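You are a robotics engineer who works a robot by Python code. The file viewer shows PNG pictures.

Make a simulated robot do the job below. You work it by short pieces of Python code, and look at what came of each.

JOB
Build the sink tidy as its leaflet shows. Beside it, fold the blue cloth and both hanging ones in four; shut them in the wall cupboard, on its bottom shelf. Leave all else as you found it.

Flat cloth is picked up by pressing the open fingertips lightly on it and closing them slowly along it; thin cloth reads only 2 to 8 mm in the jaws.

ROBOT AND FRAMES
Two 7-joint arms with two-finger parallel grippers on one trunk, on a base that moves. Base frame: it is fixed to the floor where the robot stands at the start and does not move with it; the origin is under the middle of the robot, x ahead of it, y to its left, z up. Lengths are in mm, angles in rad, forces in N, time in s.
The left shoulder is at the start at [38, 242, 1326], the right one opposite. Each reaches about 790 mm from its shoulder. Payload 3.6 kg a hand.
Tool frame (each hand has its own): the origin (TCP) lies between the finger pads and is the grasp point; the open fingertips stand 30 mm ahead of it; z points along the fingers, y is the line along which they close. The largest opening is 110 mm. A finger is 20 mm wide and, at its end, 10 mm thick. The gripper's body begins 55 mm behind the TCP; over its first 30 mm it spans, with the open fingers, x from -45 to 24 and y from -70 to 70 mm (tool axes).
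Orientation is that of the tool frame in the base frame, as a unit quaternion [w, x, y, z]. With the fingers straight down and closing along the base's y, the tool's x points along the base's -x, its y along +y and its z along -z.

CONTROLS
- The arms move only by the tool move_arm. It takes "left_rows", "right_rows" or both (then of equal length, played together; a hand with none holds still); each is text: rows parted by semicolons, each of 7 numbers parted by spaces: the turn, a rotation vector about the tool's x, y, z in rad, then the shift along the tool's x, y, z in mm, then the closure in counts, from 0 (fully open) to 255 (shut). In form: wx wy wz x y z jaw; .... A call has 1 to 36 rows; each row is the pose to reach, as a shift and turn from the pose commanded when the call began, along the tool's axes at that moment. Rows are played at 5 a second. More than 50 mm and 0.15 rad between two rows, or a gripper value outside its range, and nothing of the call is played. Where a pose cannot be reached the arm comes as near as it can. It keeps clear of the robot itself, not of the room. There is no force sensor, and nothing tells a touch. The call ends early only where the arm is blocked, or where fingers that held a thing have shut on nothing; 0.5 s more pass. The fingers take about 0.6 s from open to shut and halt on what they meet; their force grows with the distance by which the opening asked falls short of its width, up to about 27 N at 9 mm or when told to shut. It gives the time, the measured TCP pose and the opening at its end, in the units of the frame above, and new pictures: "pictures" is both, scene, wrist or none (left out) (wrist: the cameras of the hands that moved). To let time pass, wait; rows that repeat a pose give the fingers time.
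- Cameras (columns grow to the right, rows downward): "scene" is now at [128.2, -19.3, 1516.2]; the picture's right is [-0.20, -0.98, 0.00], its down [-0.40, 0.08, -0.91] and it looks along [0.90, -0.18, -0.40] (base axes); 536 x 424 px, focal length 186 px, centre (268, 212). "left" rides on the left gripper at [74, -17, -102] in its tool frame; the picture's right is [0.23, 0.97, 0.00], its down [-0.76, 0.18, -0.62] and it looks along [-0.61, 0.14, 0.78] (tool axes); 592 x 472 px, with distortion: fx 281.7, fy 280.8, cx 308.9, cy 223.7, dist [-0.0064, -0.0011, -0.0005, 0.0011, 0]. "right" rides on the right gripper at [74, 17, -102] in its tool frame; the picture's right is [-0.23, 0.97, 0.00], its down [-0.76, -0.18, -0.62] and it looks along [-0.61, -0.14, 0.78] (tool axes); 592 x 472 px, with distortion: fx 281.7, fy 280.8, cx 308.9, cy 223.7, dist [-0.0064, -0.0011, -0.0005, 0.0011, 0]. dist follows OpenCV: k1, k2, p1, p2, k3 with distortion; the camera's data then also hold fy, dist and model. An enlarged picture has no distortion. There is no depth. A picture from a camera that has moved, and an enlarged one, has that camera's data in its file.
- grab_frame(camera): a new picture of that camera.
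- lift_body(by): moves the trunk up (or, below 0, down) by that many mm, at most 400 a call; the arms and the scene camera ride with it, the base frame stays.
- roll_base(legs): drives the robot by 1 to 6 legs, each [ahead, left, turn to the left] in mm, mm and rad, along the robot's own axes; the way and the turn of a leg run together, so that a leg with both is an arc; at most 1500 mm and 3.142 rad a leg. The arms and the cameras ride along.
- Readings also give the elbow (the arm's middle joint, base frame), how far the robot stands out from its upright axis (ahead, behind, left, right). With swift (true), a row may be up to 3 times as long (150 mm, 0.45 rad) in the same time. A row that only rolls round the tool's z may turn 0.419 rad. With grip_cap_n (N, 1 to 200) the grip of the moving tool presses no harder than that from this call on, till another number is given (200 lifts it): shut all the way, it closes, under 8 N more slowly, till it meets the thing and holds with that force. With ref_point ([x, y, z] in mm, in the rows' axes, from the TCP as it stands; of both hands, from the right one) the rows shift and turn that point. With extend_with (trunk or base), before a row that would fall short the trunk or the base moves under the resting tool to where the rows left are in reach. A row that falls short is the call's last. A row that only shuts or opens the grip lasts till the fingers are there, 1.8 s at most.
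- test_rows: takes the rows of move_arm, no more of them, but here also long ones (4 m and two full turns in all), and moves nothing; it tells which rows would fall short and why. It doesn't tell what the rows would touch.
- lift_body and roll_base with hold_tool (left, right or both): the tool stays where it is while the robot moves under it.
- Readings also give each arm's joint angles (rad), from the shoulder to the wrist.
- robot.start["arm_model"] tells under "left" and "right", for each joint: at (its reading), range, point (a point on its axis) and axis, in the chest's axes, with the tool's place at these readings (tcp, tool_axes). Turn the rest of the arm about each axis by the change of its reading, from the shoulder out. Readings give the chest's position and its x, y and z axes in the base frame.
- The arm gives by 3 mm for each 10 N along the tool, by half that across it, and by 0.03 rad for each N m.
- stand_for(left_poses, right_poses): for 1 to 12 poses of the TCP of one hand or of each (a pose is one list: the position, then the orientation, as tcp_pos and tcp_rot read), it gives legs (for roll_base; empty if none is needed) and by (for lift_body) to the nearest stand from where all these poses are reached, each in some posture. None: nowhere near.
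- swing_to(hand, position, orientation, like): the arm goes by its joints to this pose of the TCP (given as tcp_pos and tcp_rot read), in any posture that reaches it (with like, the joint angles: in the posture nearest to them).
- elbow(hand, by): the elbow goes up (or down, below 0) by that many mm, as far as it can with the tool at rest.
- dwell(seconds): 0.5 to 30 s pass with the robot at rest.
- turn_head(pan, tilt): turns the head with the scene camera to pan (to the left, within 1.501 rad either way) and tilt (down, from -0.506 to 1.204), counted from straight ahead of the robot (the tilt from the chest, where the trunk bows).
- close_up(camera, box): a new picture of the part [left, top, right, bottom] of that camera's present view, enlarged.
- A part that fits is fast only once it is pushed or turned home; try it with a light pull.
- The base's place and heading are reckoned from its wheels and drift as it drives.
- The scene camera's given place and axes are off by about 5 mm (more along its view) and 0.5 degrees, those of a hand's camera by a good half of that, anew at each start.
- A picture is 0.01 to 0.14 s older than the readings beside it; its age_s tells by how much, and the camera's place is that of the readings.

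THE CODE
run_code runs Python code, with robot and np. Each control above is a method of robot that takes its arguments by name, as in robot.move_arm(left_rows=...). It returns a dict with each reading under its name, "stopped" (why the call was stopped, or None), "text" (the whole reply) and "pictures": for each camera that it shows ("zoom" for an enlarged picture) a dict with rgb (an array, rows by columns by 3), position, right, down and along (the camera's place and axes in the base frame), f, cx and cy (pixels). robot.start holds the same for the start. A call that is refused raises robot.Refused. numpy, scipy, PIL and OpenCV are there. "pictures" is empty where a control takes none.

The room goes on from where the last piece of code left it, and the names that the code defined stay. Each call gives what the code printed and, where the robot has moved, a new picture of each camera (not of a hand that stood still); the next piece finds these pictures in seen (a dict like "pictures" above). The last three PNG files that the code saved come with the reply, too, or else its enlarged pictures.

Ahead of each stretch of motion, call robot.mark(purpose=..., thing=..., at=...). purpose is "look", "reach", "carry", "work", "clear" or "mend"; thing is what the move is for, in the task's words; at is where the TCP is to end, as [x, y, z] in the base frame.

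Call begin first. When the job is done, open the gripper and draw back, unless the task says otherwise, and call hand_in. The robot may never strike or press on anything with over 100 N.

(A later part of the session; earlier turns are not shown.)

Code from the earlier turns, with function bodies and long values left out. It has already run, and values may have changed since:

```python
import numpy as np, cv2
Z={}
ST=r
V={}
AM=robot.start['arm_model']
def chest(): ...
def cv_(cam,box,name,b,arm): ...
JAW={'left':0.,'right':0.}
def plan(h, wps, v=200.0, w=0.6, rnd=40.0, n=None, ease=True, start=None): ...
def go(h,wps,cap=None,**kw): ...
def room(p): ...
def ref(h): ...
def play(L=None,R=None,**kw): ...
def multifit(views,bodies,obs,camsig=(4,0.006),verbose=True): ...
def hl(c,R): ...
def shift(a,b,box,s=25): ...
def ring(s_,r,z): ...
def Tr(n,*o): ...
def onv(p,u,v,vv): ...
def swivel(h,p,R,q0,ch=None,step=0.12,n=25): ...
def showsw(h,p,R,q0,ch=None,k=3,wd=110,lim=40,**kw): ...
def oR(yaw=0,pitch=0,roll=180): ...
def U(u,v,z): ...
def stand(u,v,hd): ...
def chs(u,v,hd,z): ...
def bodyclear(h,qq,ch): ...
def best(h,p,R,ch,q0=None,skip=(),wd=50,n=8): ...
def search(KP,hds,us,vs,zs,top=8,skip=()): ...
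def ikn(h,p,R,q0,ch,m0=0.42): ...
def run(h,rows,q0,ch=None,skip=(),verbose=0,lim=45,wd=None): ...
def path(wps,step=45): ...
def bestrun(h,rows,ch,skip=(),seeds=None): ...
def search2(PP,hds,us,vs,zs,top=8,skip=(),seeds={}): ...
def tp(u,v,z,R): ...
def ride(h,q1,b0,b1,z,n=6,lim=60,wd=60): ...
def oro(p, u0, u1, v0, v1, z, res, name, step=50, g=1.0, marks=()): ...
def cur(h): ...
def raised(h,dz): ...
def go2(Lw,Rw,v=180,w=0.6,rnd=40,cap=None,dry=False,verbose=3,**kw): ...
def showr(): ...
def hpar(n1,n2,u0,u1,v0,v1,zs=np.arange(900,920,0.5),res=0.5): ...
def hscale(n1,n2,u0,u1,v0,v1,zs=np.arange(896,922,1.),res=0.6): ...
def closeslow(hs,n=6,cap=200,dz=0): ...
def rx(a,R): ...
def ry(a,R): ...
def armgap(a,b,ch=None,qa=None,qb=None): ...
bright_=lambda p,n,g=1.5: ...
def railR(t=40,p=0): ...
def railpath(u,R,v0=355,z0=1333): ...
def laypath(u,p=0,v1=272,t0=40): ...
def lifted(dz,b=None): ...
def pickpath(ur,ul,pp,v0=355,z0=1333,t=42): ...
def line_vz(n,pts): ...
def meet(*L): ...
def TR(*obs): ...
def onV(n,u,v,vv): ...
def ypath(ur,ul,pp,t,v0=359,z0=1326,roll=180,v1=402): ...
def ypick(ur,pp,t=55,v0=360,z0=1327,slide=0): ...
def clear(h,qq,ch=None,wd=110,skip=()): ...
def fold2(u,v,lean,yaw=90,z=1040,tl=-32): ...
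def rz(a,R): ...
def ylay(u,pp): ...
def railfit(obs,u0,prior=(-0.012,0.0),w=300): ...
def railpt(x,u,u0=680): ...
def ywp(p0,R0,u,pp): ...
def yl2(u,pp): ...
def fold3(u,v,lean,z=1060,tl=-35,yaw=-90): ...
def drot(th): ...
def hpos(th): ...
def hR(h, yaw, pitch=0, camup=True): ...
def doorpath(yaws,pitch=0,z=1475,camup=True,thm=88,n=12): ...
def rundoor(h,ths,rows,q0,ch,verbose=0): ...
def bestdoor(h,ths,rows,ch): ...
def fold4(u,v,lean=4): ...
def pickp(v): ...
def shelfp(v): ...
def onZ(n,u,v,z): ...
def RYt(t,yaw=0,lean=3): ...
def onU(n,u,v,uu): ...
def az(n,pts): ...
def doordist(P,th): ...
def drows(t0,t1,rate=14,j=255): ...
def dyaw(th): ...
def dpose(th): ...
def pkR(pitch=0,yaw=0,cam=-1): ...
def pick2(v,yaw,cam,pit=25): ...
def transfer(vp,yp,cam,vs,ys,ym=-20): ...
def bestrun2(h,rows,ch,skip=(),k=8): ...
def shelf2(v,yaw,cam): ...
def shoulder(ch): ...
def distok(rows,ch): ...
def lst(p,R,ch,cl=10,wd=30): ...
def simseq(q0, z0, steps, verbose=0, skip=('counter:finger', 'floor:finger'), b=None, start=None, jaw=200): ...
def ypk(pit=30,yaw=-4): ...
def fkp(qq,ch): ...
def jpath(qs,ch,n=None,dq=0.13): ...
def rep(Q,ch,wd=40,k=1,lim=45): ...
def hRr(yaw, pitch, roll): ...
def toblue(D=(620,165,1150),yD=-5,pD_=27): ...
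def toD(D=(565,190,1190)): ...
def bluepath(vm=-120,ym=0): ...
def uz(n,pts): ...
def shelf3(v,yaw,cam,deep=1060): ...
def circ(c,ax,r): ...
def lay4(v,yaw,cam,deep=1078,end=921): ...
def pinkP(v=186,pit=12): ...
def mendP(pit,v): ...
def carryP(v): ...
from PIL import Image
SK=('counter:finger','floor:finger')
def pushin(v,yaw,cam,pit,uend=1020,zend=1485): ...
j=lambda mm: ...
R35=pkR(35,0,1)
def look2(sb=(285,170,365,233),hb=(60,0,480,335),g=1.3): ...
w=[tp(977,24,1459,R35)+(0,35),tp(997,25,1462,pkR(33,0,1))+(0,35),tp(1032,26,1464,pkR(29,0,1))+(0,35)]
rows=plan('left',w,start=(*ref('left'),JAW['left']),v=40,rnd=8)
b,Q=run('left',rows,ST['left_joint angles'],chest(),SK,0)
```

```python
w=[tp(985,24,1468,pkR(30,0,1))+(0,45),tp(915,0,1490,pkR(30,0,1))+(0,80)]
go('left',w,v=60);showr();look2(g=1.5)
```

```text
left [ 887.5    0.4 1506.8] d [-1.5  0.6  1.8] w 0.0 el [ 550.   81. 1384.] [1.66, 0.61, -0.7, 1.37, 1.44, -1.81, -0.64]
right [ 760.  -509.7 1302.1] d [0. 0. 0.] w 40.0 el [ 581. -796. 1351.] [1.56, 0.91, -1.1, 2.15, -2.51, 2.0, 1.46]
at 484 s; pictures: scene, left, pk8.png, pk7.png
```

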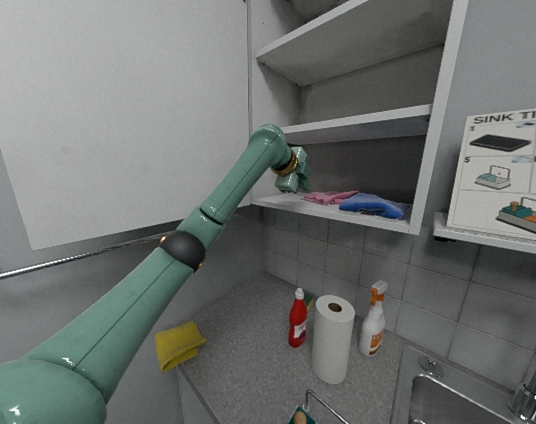

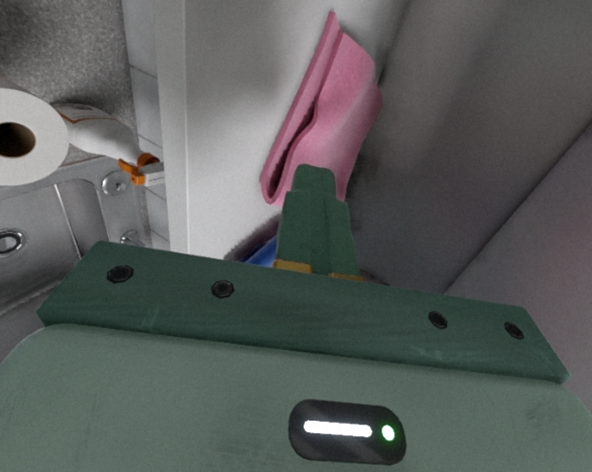

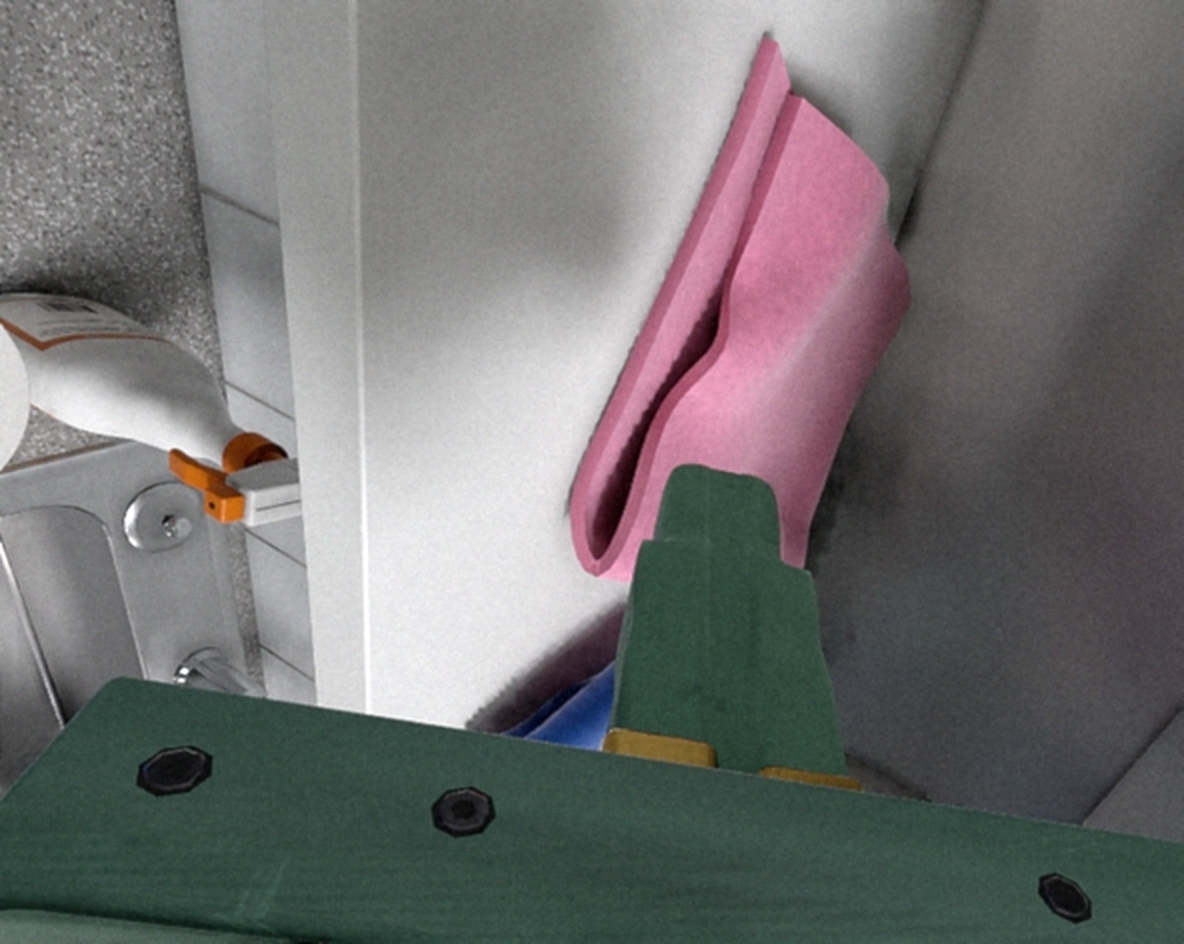

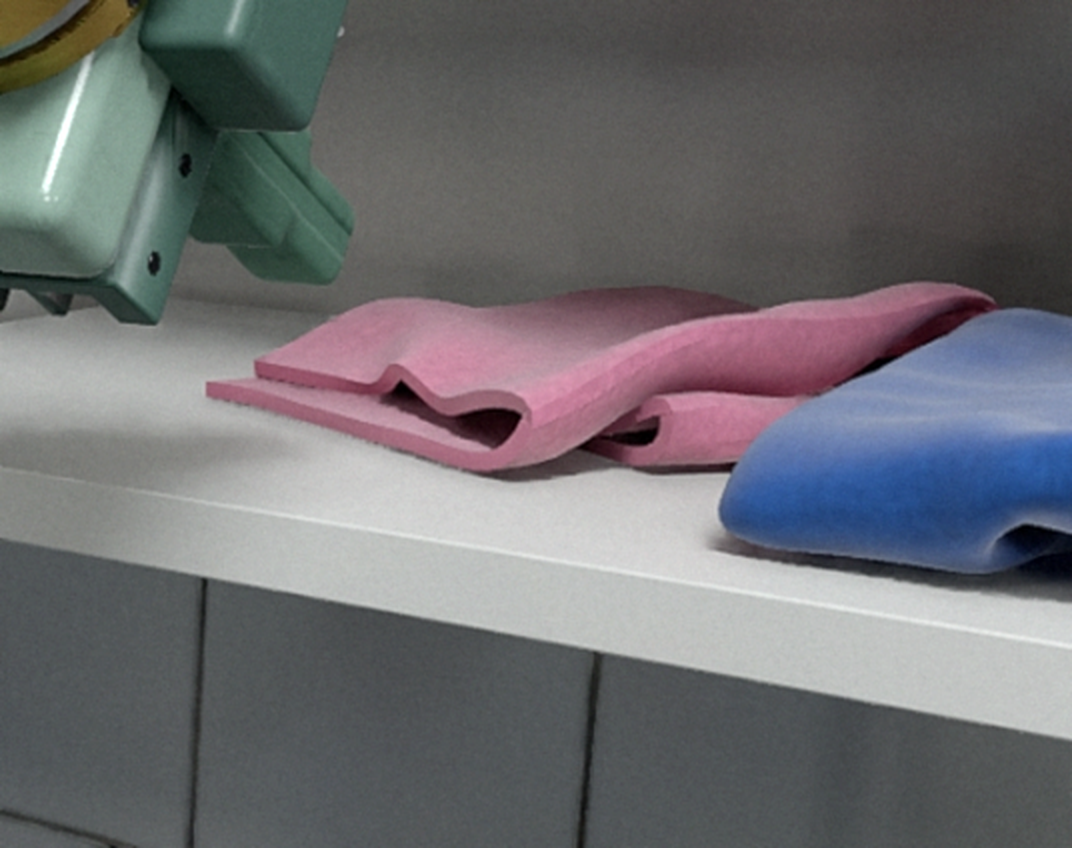

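```python
print('2nd corner',TR(('pk7',207,389),('pk8',770,38)))
print('top corner',TR(('pk7',255,369),('pk8',797,96)))
print('tube mouth top',TR(('pk7',527,415),('pk8',597,570)))
print('tube mouth bottom',onZ('pk7',490,471,1435.5),onZ('pk8',571,520,1435.5))
print('under R bottom',onZ('pk7',640,466,1435.5),'under tube side',onZ('pk7',730,464,1435.5))
print('spine L?',TR(('pk7',640,287),('pk8',908,295)),'hump L',TR(('pk7',400,297),('pk8',888,195)))
print('spine R',onZ('pk7',930,283,1472),onV('pk7',930,283,-90),onV('pk7',990,300,-100))
```

```text
2nd corner (array([1001.3,   74.2, 1436.9]), array([0.9, 0.9]))
top corner (array([1011.2,   64.7, 1442.8]), array([0.5, 0.5]))
tube mouth top (array([ 941. ,  -45. , 1452.1]), array([1.1, 1.1]))
tube mouth bottom [ 957.2  -30.5 1435.5] [ 948.5  -39.8 1435.5]
under R bottom [ 988.   -55.  1435.5] under tube side [1005.6  -70.5 1435.5]
spine L? (array([1137. ,    6.3, 1458.5]), array([1.2, 1.2])) hump L (array([1058.9,   45.8, 1459.8]), array([0.8, 0.8]))
spine R [1104.3  -84.6 1472. ] [1084.4  -90.  1474.3] [1104.  -100.  1468.9]
at 484 s; pictures: none, as the robot has not moved
```

```python
p=cv_('left',(230,90,340,220),'m1',10,None);Image.fromarray(np.clip(p['rgb']*1.3,0,255).astype(np.uint8)).resize((p['rgb'].shape[1]*2,p['rgb'].shape[0]*2),Image.LANCZOS).save('m1.png');print(p['rgb'].shape)
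p=cv_('scene',(305,185,345,217),'m2',10,None);Image.fromarray(np.clip(p['rgb']*1.3,0,255).astype(np.uint8)).resize((1072,848),Image.LANCZOS).save('m2.png')
```

```text
(476, 592, 3)
at 484 s; pictures: m1.png, m2.png
```

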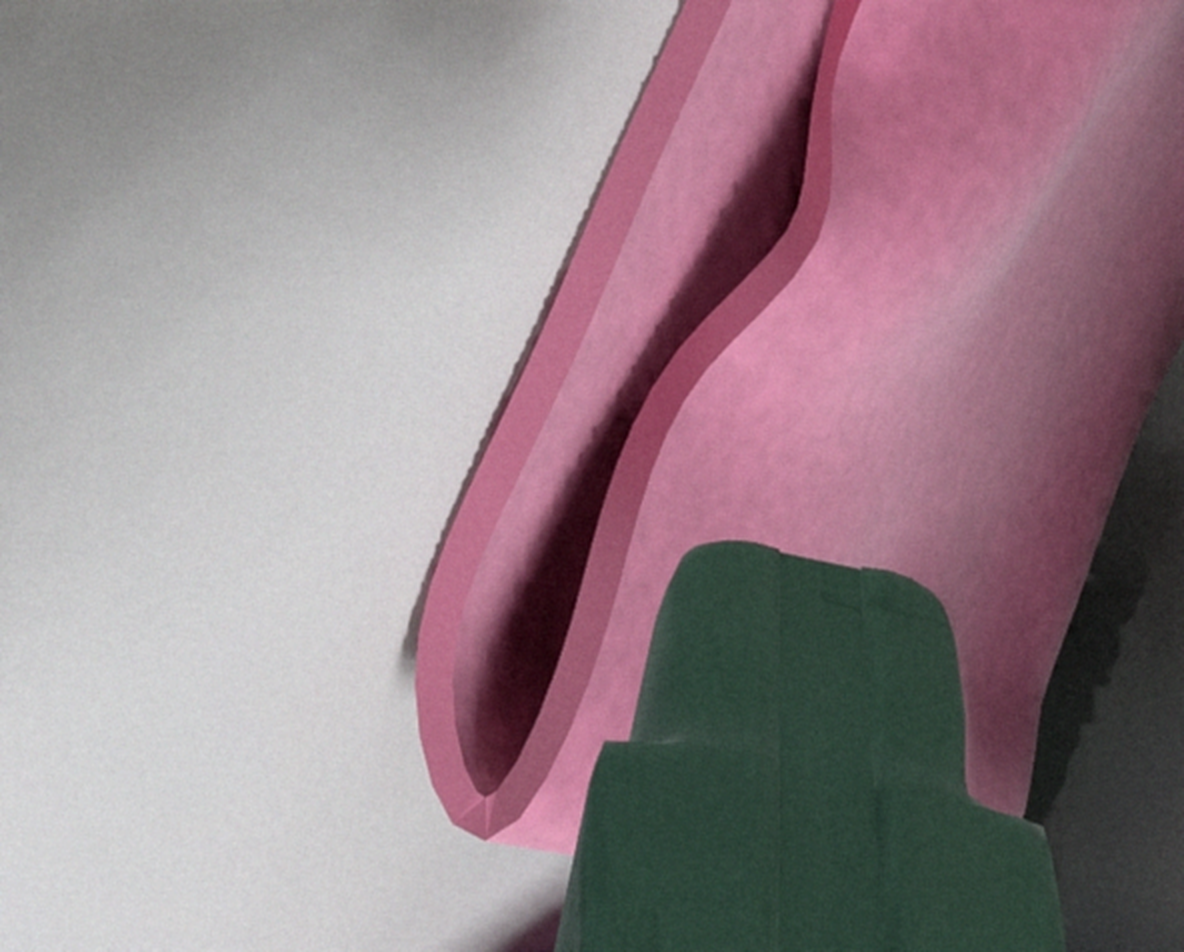

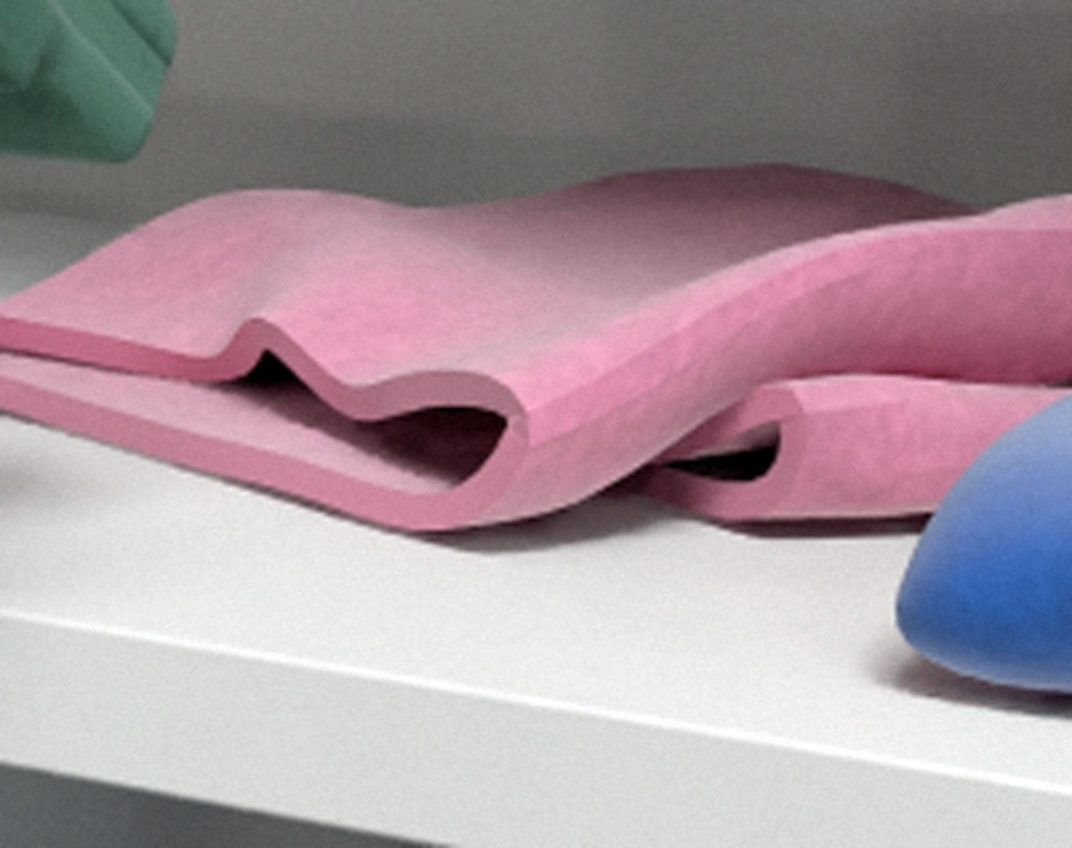

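```python
print('apex',TR(('m2',522,425),('m1',487,820)),'high',TR(('m2',455,390),('m1',590,620)),'valley',TR(('m2',370,405),('m1',660,395)),'tent',TR(('m2',263,335),('m1',805,240)))
print('under bottom',onZ('m2',735,522,1435.5),onZ('m2',745,535,1435.5),'top bottom',onZ('m2',415,530,1435.5),onZ('m1',420,620,1435.5))
for u in(975,985,995): print(u,onU('m2',798,400,u),onU('m2',522,425,u-44))
print(AM['left']['range'])
def pinchR(yaw,pit): return hRr(yaw,pit,0)
Rp=pinchR(-18,38)
w=[tp(935,-28,1480,Rp)+(50,),tp(972,-39,1450,Rp)+(50,40)]
rows=plan('left',w,start=(*ref('left'),JAW['left']),v=70,w=0.8)
w2=[tp(990,-52,1490,pinchR(-12,28))+(0,50),tp(1040,-70,1500,pinchR(-8,20))+(0,50),tp(1012,-62,1470,pinchR(-8,32))+(0,50)]
rows2=plan('left',w2,start=rows[-1],v=70)
b,Q=run('left',rows+rows2,ST['left_joint angles'],chest(),SK,2);print(b)
```

```text
apex (array([ 940.7,  -45.9, 1452.1]), array([0.5, 0.5])) high (array([ 957.5,  -29.6, 1451.1]), array([1.6, 1.6])) valley (array([ 974. ,  -11.3, 1444.9]), array([1.5, 1.5])) tent (array([ 982.2,    7.3, 1451.9]), array([0.2, 0.2]))
under bottom [ 986.1  -55.  1435.5] [ 979.1  -59.  1435.5] top bottom [ 954.5  -27.9 1435.5] [ 947.5  -32.5 1435.5]
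975 [ 975.   -65.3 1453.4] [ 931.   -50.3 1454.4]
985 [ 985.   -61.7 1451.6] [ 941.   -46.  1452.5]
995 [ 995.   -58.  1449.9] [ 951.   -41.8 1450.6]
[[-1.15192, 2.96706], [-0.40143, 2.56563], [-2.56563, 2.56563], [0.03491, 2.51327], [-2.86234, 2.86234], [-2.86234, 2.86234], [-3.00197, 3.00197]]
l 0 [ 890.   -0. 1505.] el [ 551.   80. 1382.] [1.65, 0.61, -0.7, 1.36, 1.44, -1.79, -0.69] {}
l 2 [ 893.   -4. 1504.] el [ 550.   81. 1381.] [1.65, 0.61, -0.7, 1.34, 1.46, -1.75, -0.99] {}
l 4 [ 897.   -7. 1503.] el [ 552.   79. 1382.] [1.65, 0.6, -0.69, 1.3, 1.5, -1.72, -1.35] {}
l 6 [ 901.  -11. 1502.] el [ 554.   75. 1385.] [1.66, 0.58, -0.68, 1.24, 1.55, -1.71, -1.7] {'ceil': (41, 'cam')}
l 8 [ 905.  -14. 1500.] el [ 558.   68. 1392.] [1.69, 0.56, -0.68, 1.17, 1.61, -1.74, -2.04] {'ceil': (19, 'cam')}
l 9 [ 907.  -16. 1500.] el [ 561.   63. 1396.] [1.7, 0.54, -0.68, 1.12, 1.63, -1.76, -2.21] {'ceil': (9, 'cam')}
l 10 [ 910.  -18. 1499.] el [ 563.   57. 1401.] [1.72, 0.52, -0.68, 1.07, 1.65, -1.78, -2.37] {'ceil': (2, 'cam')}
l 11 [ 913.  -20. 1497.] el [ 566.   51. 1406.] [1.73, 0.49, -0.68, 1.02, 1.66, -1.8, -2.54] {'ceil': (-2, 'cam')}
l 12 [ 917.  -21. 1494.] el [ 573.   39. 1404.] [1.72, 0.44, -0.59, 0.98, 1.61, -1.85, -2.64] {'ceil': (-2, 'cam')}
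l 13 [ 922.  -23. 1491.] el [ 576.   34. 1401.] [1.71, 0.42, -0.56, 0.96, 1.58, -1.85, -2.65] {'ceil': (1, 'cam')}
l 14 [ 927.  -25. 1487.] el [ 577.   33. 1403.] [1.71, 0.42, -0.6, 0.94, 1.58, -1.82, -2.67] {'ceil': (5, 'cam')}
l 16 [ 938.  -28. 1478.] el [ 577.   31. 1405.] [1.73, 0.42, -0.66, 0.9, 1.58, -1.74, -2.71] {'ceil': (14, 'cam')}
l 18 [ 948.  -31. 1470.] el [ 581.   24. 1405.] [1.72, 0.4, -0.66, 0.85, 1.56, -1.7, -2.75] {'floor': (37, 'body'), 'ceil': (23, 'cam'), 'lim': (40, '')}
l 20 [ 950.  -33. 1471.] el [ 579.   27. 1408.] [1.74, 0.41, -0.72, 0.85, 1.58, -1.65, -2.75] {'floor': (37, 'body'), 'ceil': (22, 'cam'), 'lim': (40, '')}
l 22 [ 957.  -39. 1486.] el [ 574.   33. 1415.] [1.78, 0.44, -0.85, 0.89, 1.58, -1.51, -2.72] {'ceil': (10, 'cam')}
l 23 [ 961.  -42. 1493.] el [ 570.   37. 1422.] [1.81, 0.46, -0.95, 0.9, 1.59, -1.42, -2.69] {'ceil': (5, 'cam')}
l 24 [ 966.  -46. 1500.] el [ 570.   36. 1424.] [1.82, 0.46, -0.98, 0.91, 1.55, -1.35, -2.67] {'ceil': (1, 'cam')}
l 25 [ 973.  -50. 1504.] el [ 569.   34. 1432.] [1.85, 0.46, -1.08, 0.89, 1.57, -1.26, -2.67] {'ceil': (-2, 'cam')}
l 26 [ 981.  -53. 1506.] el [ 569.   30. 1439.] [1.89, 0.45, -1.17, 0.86, 1.59, -1.17, -2.68] {'ceil': (-2, 'cam')}
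l 27 [ 990.  -57. 1507.] el [ 571.   23. 1442.] [1.9, 0.42, -1.21, 0.82, 1.57, -1.11, -2.69] {'ceil': (-2, 'cam')}
l 28 [ 999.  -61. 1508.] el [ 574.   15. 1444.] [1.9, 0.4, -1.24, 0.78, 1.56, -1.05, -2.7] {'ceil': (-1, 'cam')}
l 29 [1004.  -63. 1508.] el [ 573.   15. 1449.] [1.93, 0.4, -1.34, 0.78, 1.58, -0.97, -2.68] {'ceil': (2, 'cam')}
l 30 [1005.  -64. 1505.] el [ 575.    9. 1448.] [1.92, 0.38, -1.31, 0.75, 1.57, -1.01, -2.68] {'ceil': (3, 'cam')}
l 31 [1001.  -63. 1499.] el [ 578.    4. 1445.] [1.9, 0.36, -1.22, 0.72, 1.56, -1.12, -2.69] {'ceil': (4, 'cam')}
l 32 [ 994.  -61. 1493.] el [ 578.    4. 1445.] [1.9, 0.36, -1.19, 0.73, 1.58, -1.21, -2.67] {'ceil': (7, 'cam')}
l 34 [ 987.  -58. 1486.] el [ 579.    4. 1443.] [1.89, 0.35, -1.13, 0.73, 1.58, -1.31, -2.65] {'ceil': (11, 'cam')}
(-2, 'ceil:cam', 11)
at 484 s; pictures: none, as the robot has not moved
```

```python
for uv in((1000,85,8),(1010,95,10),(990,100,12)):
    w=[tp(uv[0],uv[1],1485,pkR(22,uv[2],1))+(0,)]
    rows=plan('left',w,start=(*ref('left'),JAW['left']),v=90)
    b,Q=run('left',rows,ST['left_joint angles'],chest(),SK,0);print(uv,b,np.round(Q[-1],2),{k:v for k,v in clear('left',Q[-1],chest(),0,SK).items() if v[0]<50},room(w[0][0]+w[0][1].apply([74,-17,-102])).round())
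```

```text
(1000, 85, 8) (11, 'door:cam', 8) [ 1.7  0.5 -0.7  0.9  1.1 -1.3 -1. ] {'floor': (16, 'body'), 'sideL': (37, 'cam'), 'door': (11, 'cam')} [ 862.  140. 1519.]
(1010, 95, 10) (6, 'door:cam', 9) [ 1.7  0.5 -0.7  0.8  1.1 -1.3 -1. ] {'floor': (16, 'body'), 'sideL': (29, 'cam'), 'door': (6, 'cam')} [ 870.  146. 1519.]
(990, 100, 12) (6, 'door:cam', 8) [ 1.7  0.5 -0.7  0.9  1.1 -1.4 -0.9] {'floor': (16, 'body'), 'sideL': (41, 'cam'), 'door': (6, 'cam')} [ 849.  146. 1519.]
at 484 s; pictures: none, as the robot has not moved
```

```python
w=[tp(1000,76,1488,pkR(22,8,1))+(0,)]
rows=plan('left',w,start=(*ref('left'),JAW['left']),v=90)
b,Q=run('left',rows,ST['left_joint angles'],chest(),SK,0);print(b)
Z['pkB']=Z['pk8'];V['pkB']=V['pk8']
if b[0]>12:
    robot.mark(purpose='look',thing='pink cloth',at=[float(x) for x in w[0][0]])
    play(L=rows);showr();look2(hb=(160,110,420,310),g=2.0)
```

```text
(19, 'floor:body', 7)
left [ 970.7   72.1 1500.9] d [-1.8  0.1  1.7] w 0.0 el [ 568.   53. 1393.] [1.69, 0.5, -0.72, 0.92, 1.08, -1.34, -0.97]
right [ 760.1 -509.7 1302.2] d [0. 0. 0.] w 40.0 el [ 581. -796. 1351.] [1.56, 0.9, -1.1, 2.15, -2.51, 2.0, 1.46]
at 487 s; pictures: scene, left, pk8.png, pk7.png
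```

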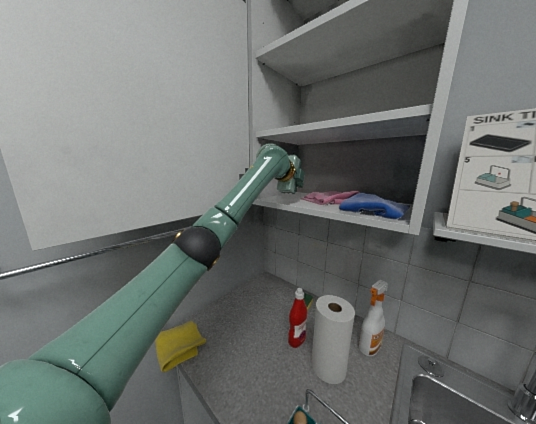

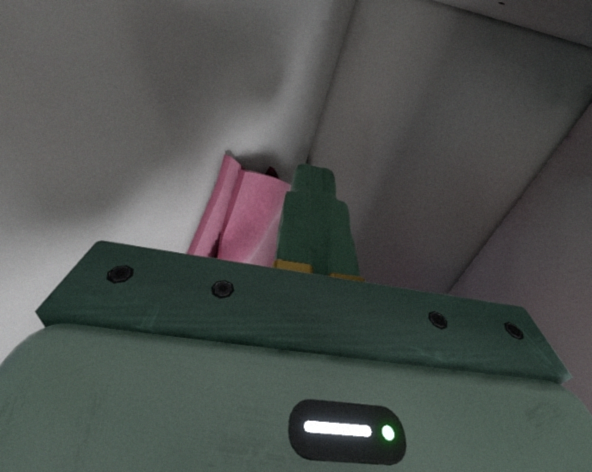

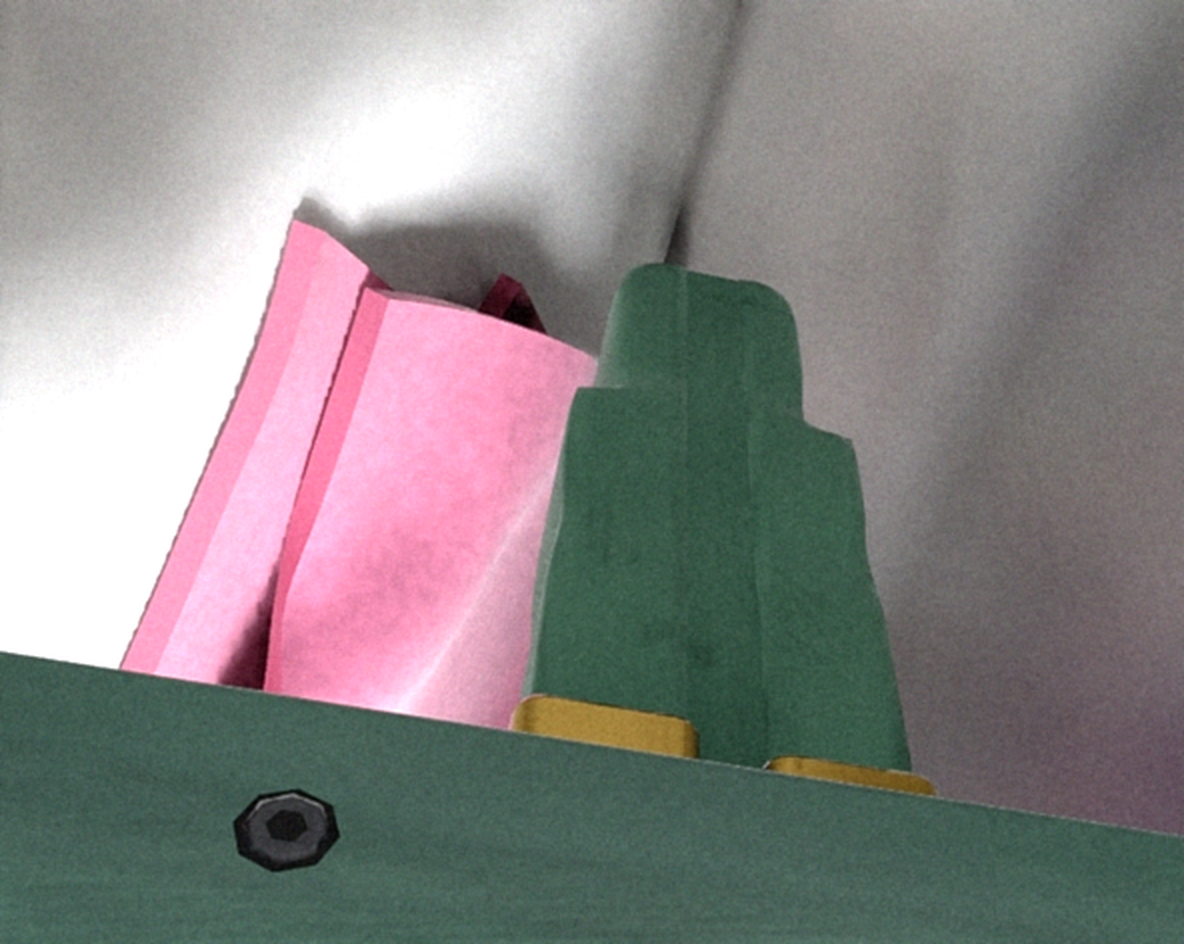

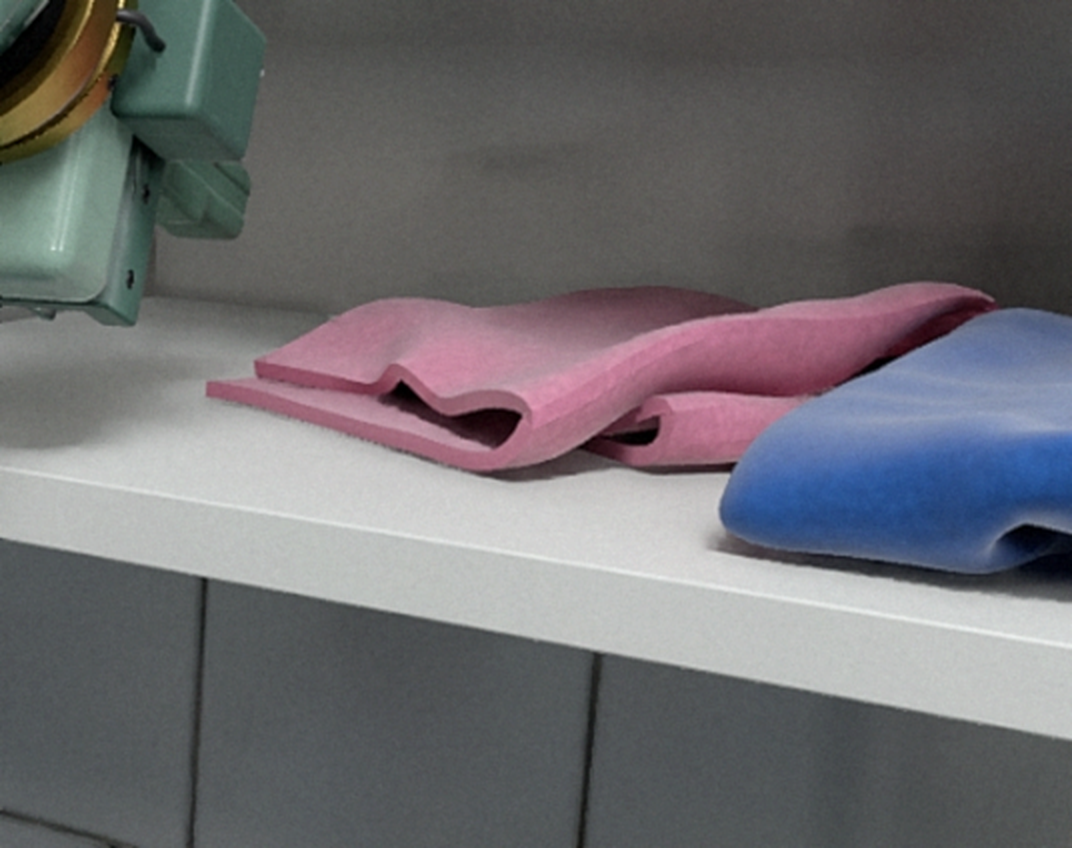

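```python
for z in(1436,1442,1448): print(z,onZ('pk8',500,277,z))
print('2nd',TR(('pk8',295,221),('pkB',766,36)),'top',TR(('pk8',366,289),('pkB',790,95)))
```

```text
1436 [1062.5   50.5 1436. ]
1442 [1048.1   56.2 1442. ]
1448 [1033.8   61.9 1448. ]
2nd (array([ 992.8,   74.9, 1438.4]), array([0.7, 0.7])) top (array([1004. ,   65.1, 1443. ]), array([0.5, 0.5]))
at 487 s; pictures: none, as the robot has not moved
```

```python
def edge(u,v,z,R,op,sp=None):
    # pose with the lower finger's outer tip edge at (u,v,z)
    y=R.apply([0,1,0]);s=-1 if y[2]>0 else 1
    p=U(u,v,z)-R.apply([0,s*(op/2+10),30]);return (p,R,op) if sp is None else (p,R,op,sp)
for y0,pit in((-12,30),(-12,28),(-8,30)):
    Ra=pkR(pit,y0,1);Rb=pkR(pit+3,y0+22,1)
    w=[edge(1005,22,1470,Ra,30),edge(1012,10,1455,Ra,30,40),edge(1012,10,1440,Ra,30,20),edge(890,-4,1440,Rb,30,45)]
    rows=plan('left',w,start=(*ref('left'),JAW['left']),v=70,rnd=3)
    b,Q=run('left',rows,ST['left_joint angles'],chest(),SK,0);print(y0,pit,b,min(x[3] for x in Q),np.round(Q[-1],2))
    if y0==-12 and pit==30: run('left',rows,ST['left_joint angles'],chest(),SK,3)
```

```text
-12 30 (-99, 'reach:', 4) 0.19393619893075142 [ 1.5  0.5 -0.6  1.5  1.3 -2.1 -0.4]
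l 0 [ 974.   69. 1500.] el [ 569.   49. 1397.] [1.7, 0.49, -0.71, 0.88, 1.1, -1.33, -1.01] {'floor': (20, 'body'), 'sideL': (44, 'cam'), 'door': (20, 'cam')}
l 3 [ 988.   35. 1505.] el [ 578.    1. 1451.] [1.88, 0.32, -0.65, 0.42, 1.33, -1.33, -1.46] {'floor': (34, 'body'), 'ceil': (32, 'wrist'), 'door': (33, 'cam'), 'reach': (5, '')}
l 4 [ 992.   24. 1505.] el [ 580.   -2. 1448.] [1.86, 0.3, -0.55, 0.44, 1.31, -1.4, -1.5] {'floor': (32, 'body'), 'ceil': (32, 'wrist'), 'door': (42, 'cam'), 'reach': (-99, '')}
l 5 [ 995.   19. 1500.] el [ 579.  -14. 1460.] [1.9, 0.26, -0.57, 0.31, 1.32, -1.33, -1.57] {'floor': (29, 'body'), 'ceil': (31, 'fore'), 'reach': (-99, '')}
l 6 [ 998.   15. 1494.] el [ 580.  -20. 1462.] [1.91, 0.24, -0.53, 0.28, 1.28, -1.33, -1.59] {'floor': (23, 'body'), 'ceil': (31, 'fore'), 'lim': (39, ''), 'reach': (-99, '')}
l 7 [ 999.   13. 1489.] el [ 581.  -22. 1461.] [1.9, 0.23, -0.51, 0.27, 1.26, -1.31, -1.6] {'floor': (20, 'body'), 'ceil': (33, 'fore'), 'lim': (36, ''), 'reach': (-99, '')}
l 8 [ 999.   13. 1485.] el [ 580.  -27. 1469.] [1.93, 0.22, -0.52, 0.19, 1.26, -1.28, -1.65] {'floor': (17, 'body'), 'ceil': (35, 'fore'), 'lim': (22, ''), 'reach': (-41, '')}
l 9 [ 999.   13. 1481.] el [ 580.  -27. 1467.] [1.92, 0.22, -0.51, 0.19, 1.26, -1.28, -1.66] {'floor': (13, 'body'), 'ceil': (37, 'fore'), 'lim': (22, ''), 'reach': (-41, '')}
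l 10 [ 999.   13. 1478.] el [ 585.  -15. 1447.] [1.85, 0.25, -0.51, 0.34, 1.27, -1.33, -1.57] {'floor': (9, 'body'), 'ceil': (40, 'fore'), 'reach': (-12, '')}
l 11 [ 992.   12. 1477.] el [ 587.    1. 1422.] [1.77, 0.3, -0.52, 0.55, 1.26, -1.41, -1.42] {'floor': (9, 'body'), 'ceil': (44, 'fore'), 'reach': (30, '')}
l 12 [ 983.   10. 1477.] el [ 586.   11. 1406.] [1.72, 0.34, -0.53, 0.7, 1.26, -1.47, -1.3] {'floor': (9, 'body')}
l 13 [ 974.    9. 1477.] el [ 585.   19. 1395.] [1.68, 0.37, -0.53, 0.81, 1.25, -1.52, -1.2] {'floor': (9, 'body')}
l 15 [ 957.    6. 1477.] el [ 581.   31. 1380.] [1.63, 0.41, -0.54, 0.98, 1.25, -1.62, -1.03] {'floor': (12, 'body')}
l 18 [ 931.    2. 1477.] el [ 576.   44. 1366.] [1.58, 0.46, -0.56, 1.18, 1.25, -1.76, -0.8] {'floor': (31, 'body')}
l 21 [ 905.   -2. 1477.] el [ 571.   53. 1358.] [1.56, 0.49, -0.57, 1.33, 1.28, -1.91, -0.59] {}
l 24 [ 881.   -6. 1477.] el [ 567.   59. 1354.] [1.54, 0.51, -0.59, 1.45, 1.32, -2.06, -0.4] {}
l 25 [ 879.   -6. 1477.] el [ 567.   59. 1354.] [1.54, 0.52, -0.59, 1.46, 1.33, -2.08, -0.39] {}
-12 28 (-41, 'reach:', 4) 0.1939723199832109 [ 1.6  0.6 -0.8  1.5  1.4 -1.9 -0.4]
-8 30 (-41, 'reach:', 5) 0.19396211851527856 [ 1.6  0.6 -0.8  1.5  1.4 -2.  -0.3]
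at 487 s; pictures: none, as the robot has not moved
```

```python
for y0,pit,op in((-4,25,44),(0,25,44),(0,27,36),(-4,22,56)):
    Ra=pkR(pit,y0,1);Rb=pkR(pit+3,y0+20,1)
    w=[edge(998,25,1470,Ra,op),edge(1008,10,1455,Ra,op,40),edge(1008,10,1440,Ra,op,20),edge(890,-4,1440,Rb,op,45)]
    rows=plan('left',w,start=(*ref('left'),JAW['left']),v=70,rnd=3)
    b,Q=run('left',rows,ST['left_joint angles'],chest(),SK,0);print(y0,pit,op,b,round(min(x[3] for x in Q),2),np.round(Q[-1],2))
```

```text
-4 25 44 (6, 'floor:body', 11) 0.69 [ 1.6  0.6 -0.8  1.5  1.2 -2.  -0.2]
0 25 44 (6, 'floor:body', 11) 0.74 [ 1.6  0.6 -0.8  1.5  1.2 -2.1 -0.2]
0 27 36 (6, 'floor:body', 11) 0.69 [ 1.6  0.5 -0.8  1.5  1.3 -2.1 -0.2]
-4 22 56 (6, 'floor:body', 11) 0.76 [ 1.6  0.6 -0.8  1.6  1.2 -1.9 -0.3]
at 487 s; pictures: none, as the robot has not moved
```

```python
op=44;Ra=pkR(27,-4,1)
def dragpt(t,z=1439.3,sp=40): return edge(1008-118*t,10-14*t,z,pkR(27+3*t,-4+20*t,1),op,sp)
robot.mark(purpose='mend',thing='pink cloth',at=[float(x) for x in dragpt(1)[0]])
w=[edge(998,25,1470,Ra,op),edge(1008,10,1455,Ra,op,40),dragpt(0,sp=20),dragpt(0.28,sp=35)]
rows=plan('left',w,start=(*ref('left'),JAW['left']),v=70,rnd=3)
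b,Q=run('left',rows,ST['left_joint angles'],chest(),SK,0);print(b)
if b[0]>=5: play(L=rows);showr();look2(g=1.6)
```

```text
(9, 'floor:body', 11)
off left [-2.5 -0.1  5.8] 0.013
left [ 960.9    5.4 1487.4] d [-2.5 -0.1  5.8] w 42.5 el [ 573.   43. 1388.] [1.67, 0.47, -0.74, 1.04, 1.21, -1.5, -0.88]
right [ 759.6 -510.  1302.3] d [0. 0. 0.] w 40.0 el [ 581. -796. 1351.] [1.56, 0.9, -1.1, 2.15, -2.51, 2.0, 1.46]
at 491 s; pictures: scene, left, pk8.png, pk7.png
```

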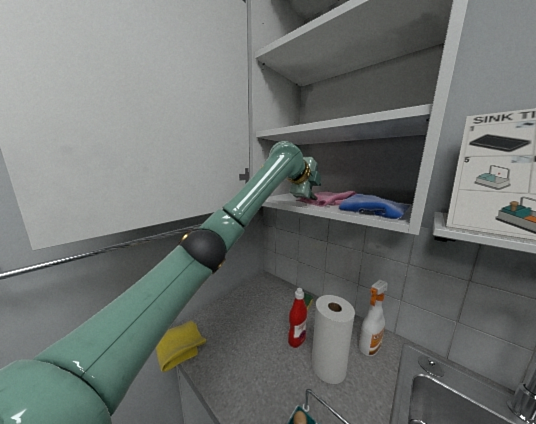

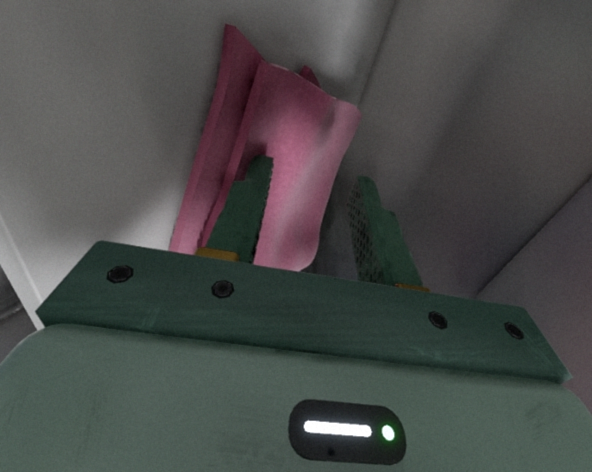

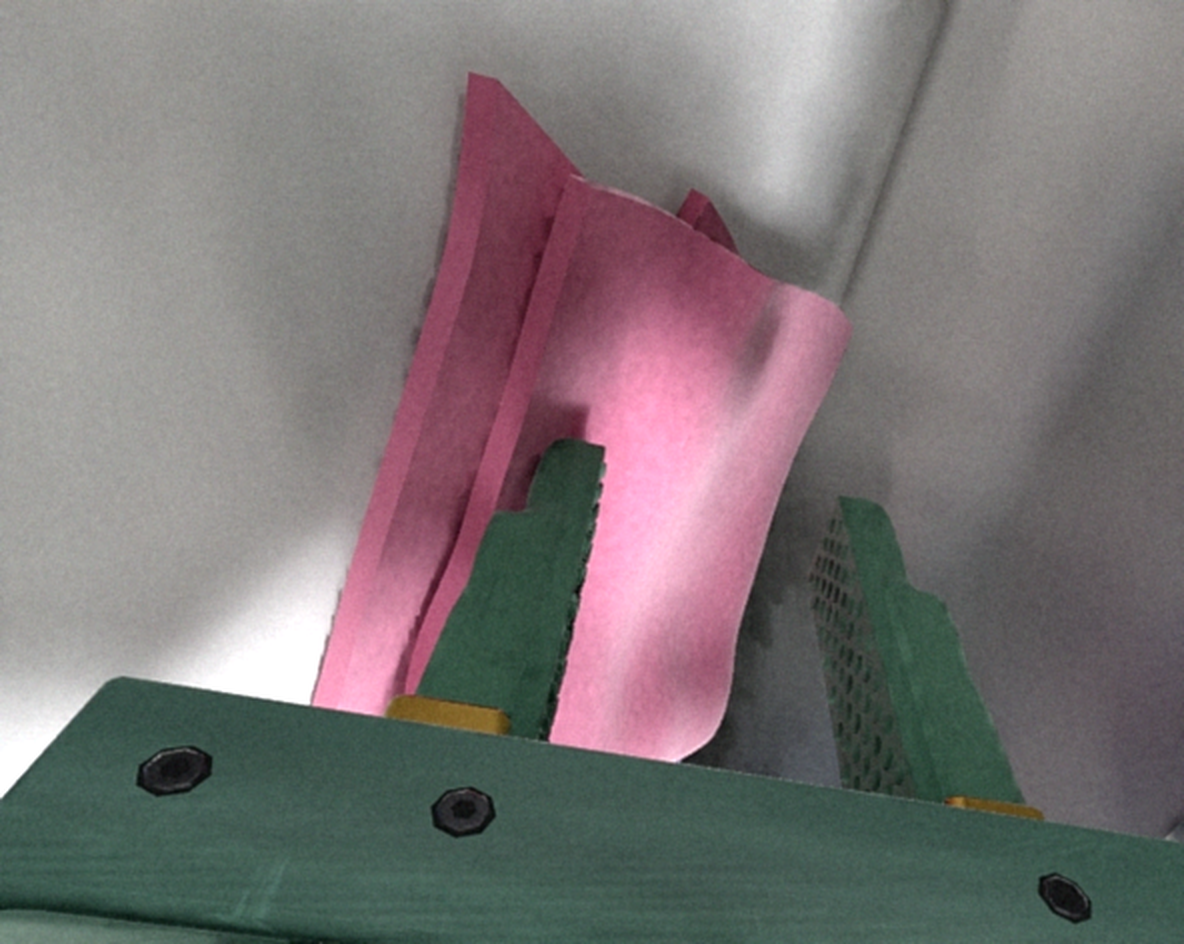

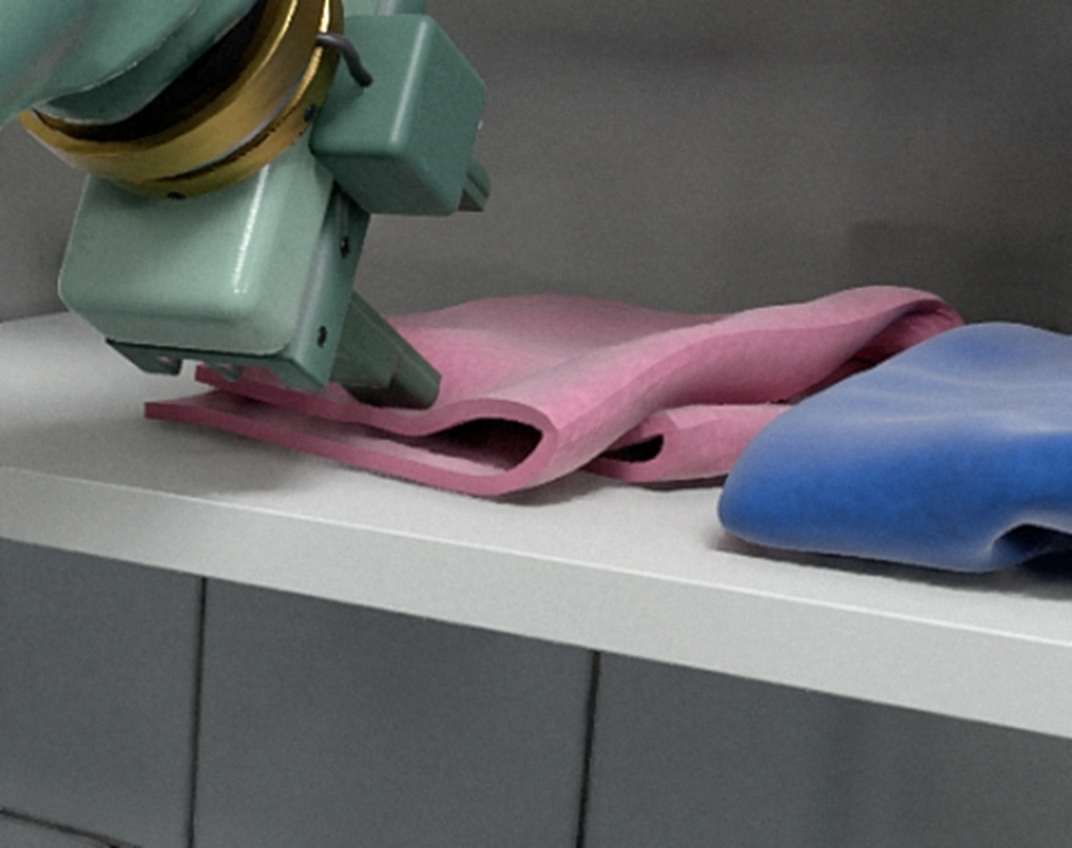

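```python
print('2nd',TR(('pk8',472,74),('pk7',146,410)),'top',TR(('pk8',572,177),('pk7',196,374)),'under',onZ('pk8',692,190,1440),'apex',onZ('pk7',552,430,1452),'under apex',onZ('pk7',672,412,1452))
w=[dragpt(0.4,1441,35),dragpt(1,1441.3,45)]
rows=plan('left',w,start=(*ref('left'),JAW['left']),v=45,rnd=3)
b,Q=run('left',rows,ST['left_joint angles'],chest(),SK,0);print(b)
if b[0]>=5: play(L=rows);showr();look2(sb=(275,175,355,238),g=1.3)
```

```text
2nd (array([ 955.6,   66.1, 1437.5]), array([1.5, 1.5])) top (array([ 966.2,   57.5, 1446.8]), array([1.3, 1.3])) under [1015.6   54.6 1440. ] apex [ 931.7  -55.8 1452. ] under apex [ 973.4  -67.2 1452. ]
(11, 'floor:body', 0)
off left [-2.4  0.1  4.7] 0.016
left [ 878.    -6.8 1488.7] d [-2.4  0.1  4.7] w 42.7 el [ 558.   72. 1376.] [1.64, 0.58, -0.78, 1.49, 1.3, -2.0, -0.24]
right [ 759.7 -509.9 1302.2] d [0. 0. 0.] w 40.0 el [ 581. -796. 1351.] [1.56, 0.9, -1.1, 2.15, -2.51, 2.0, 1.46]
at 494 s; pictures: scene, left, pk8.png, pk7.png
```

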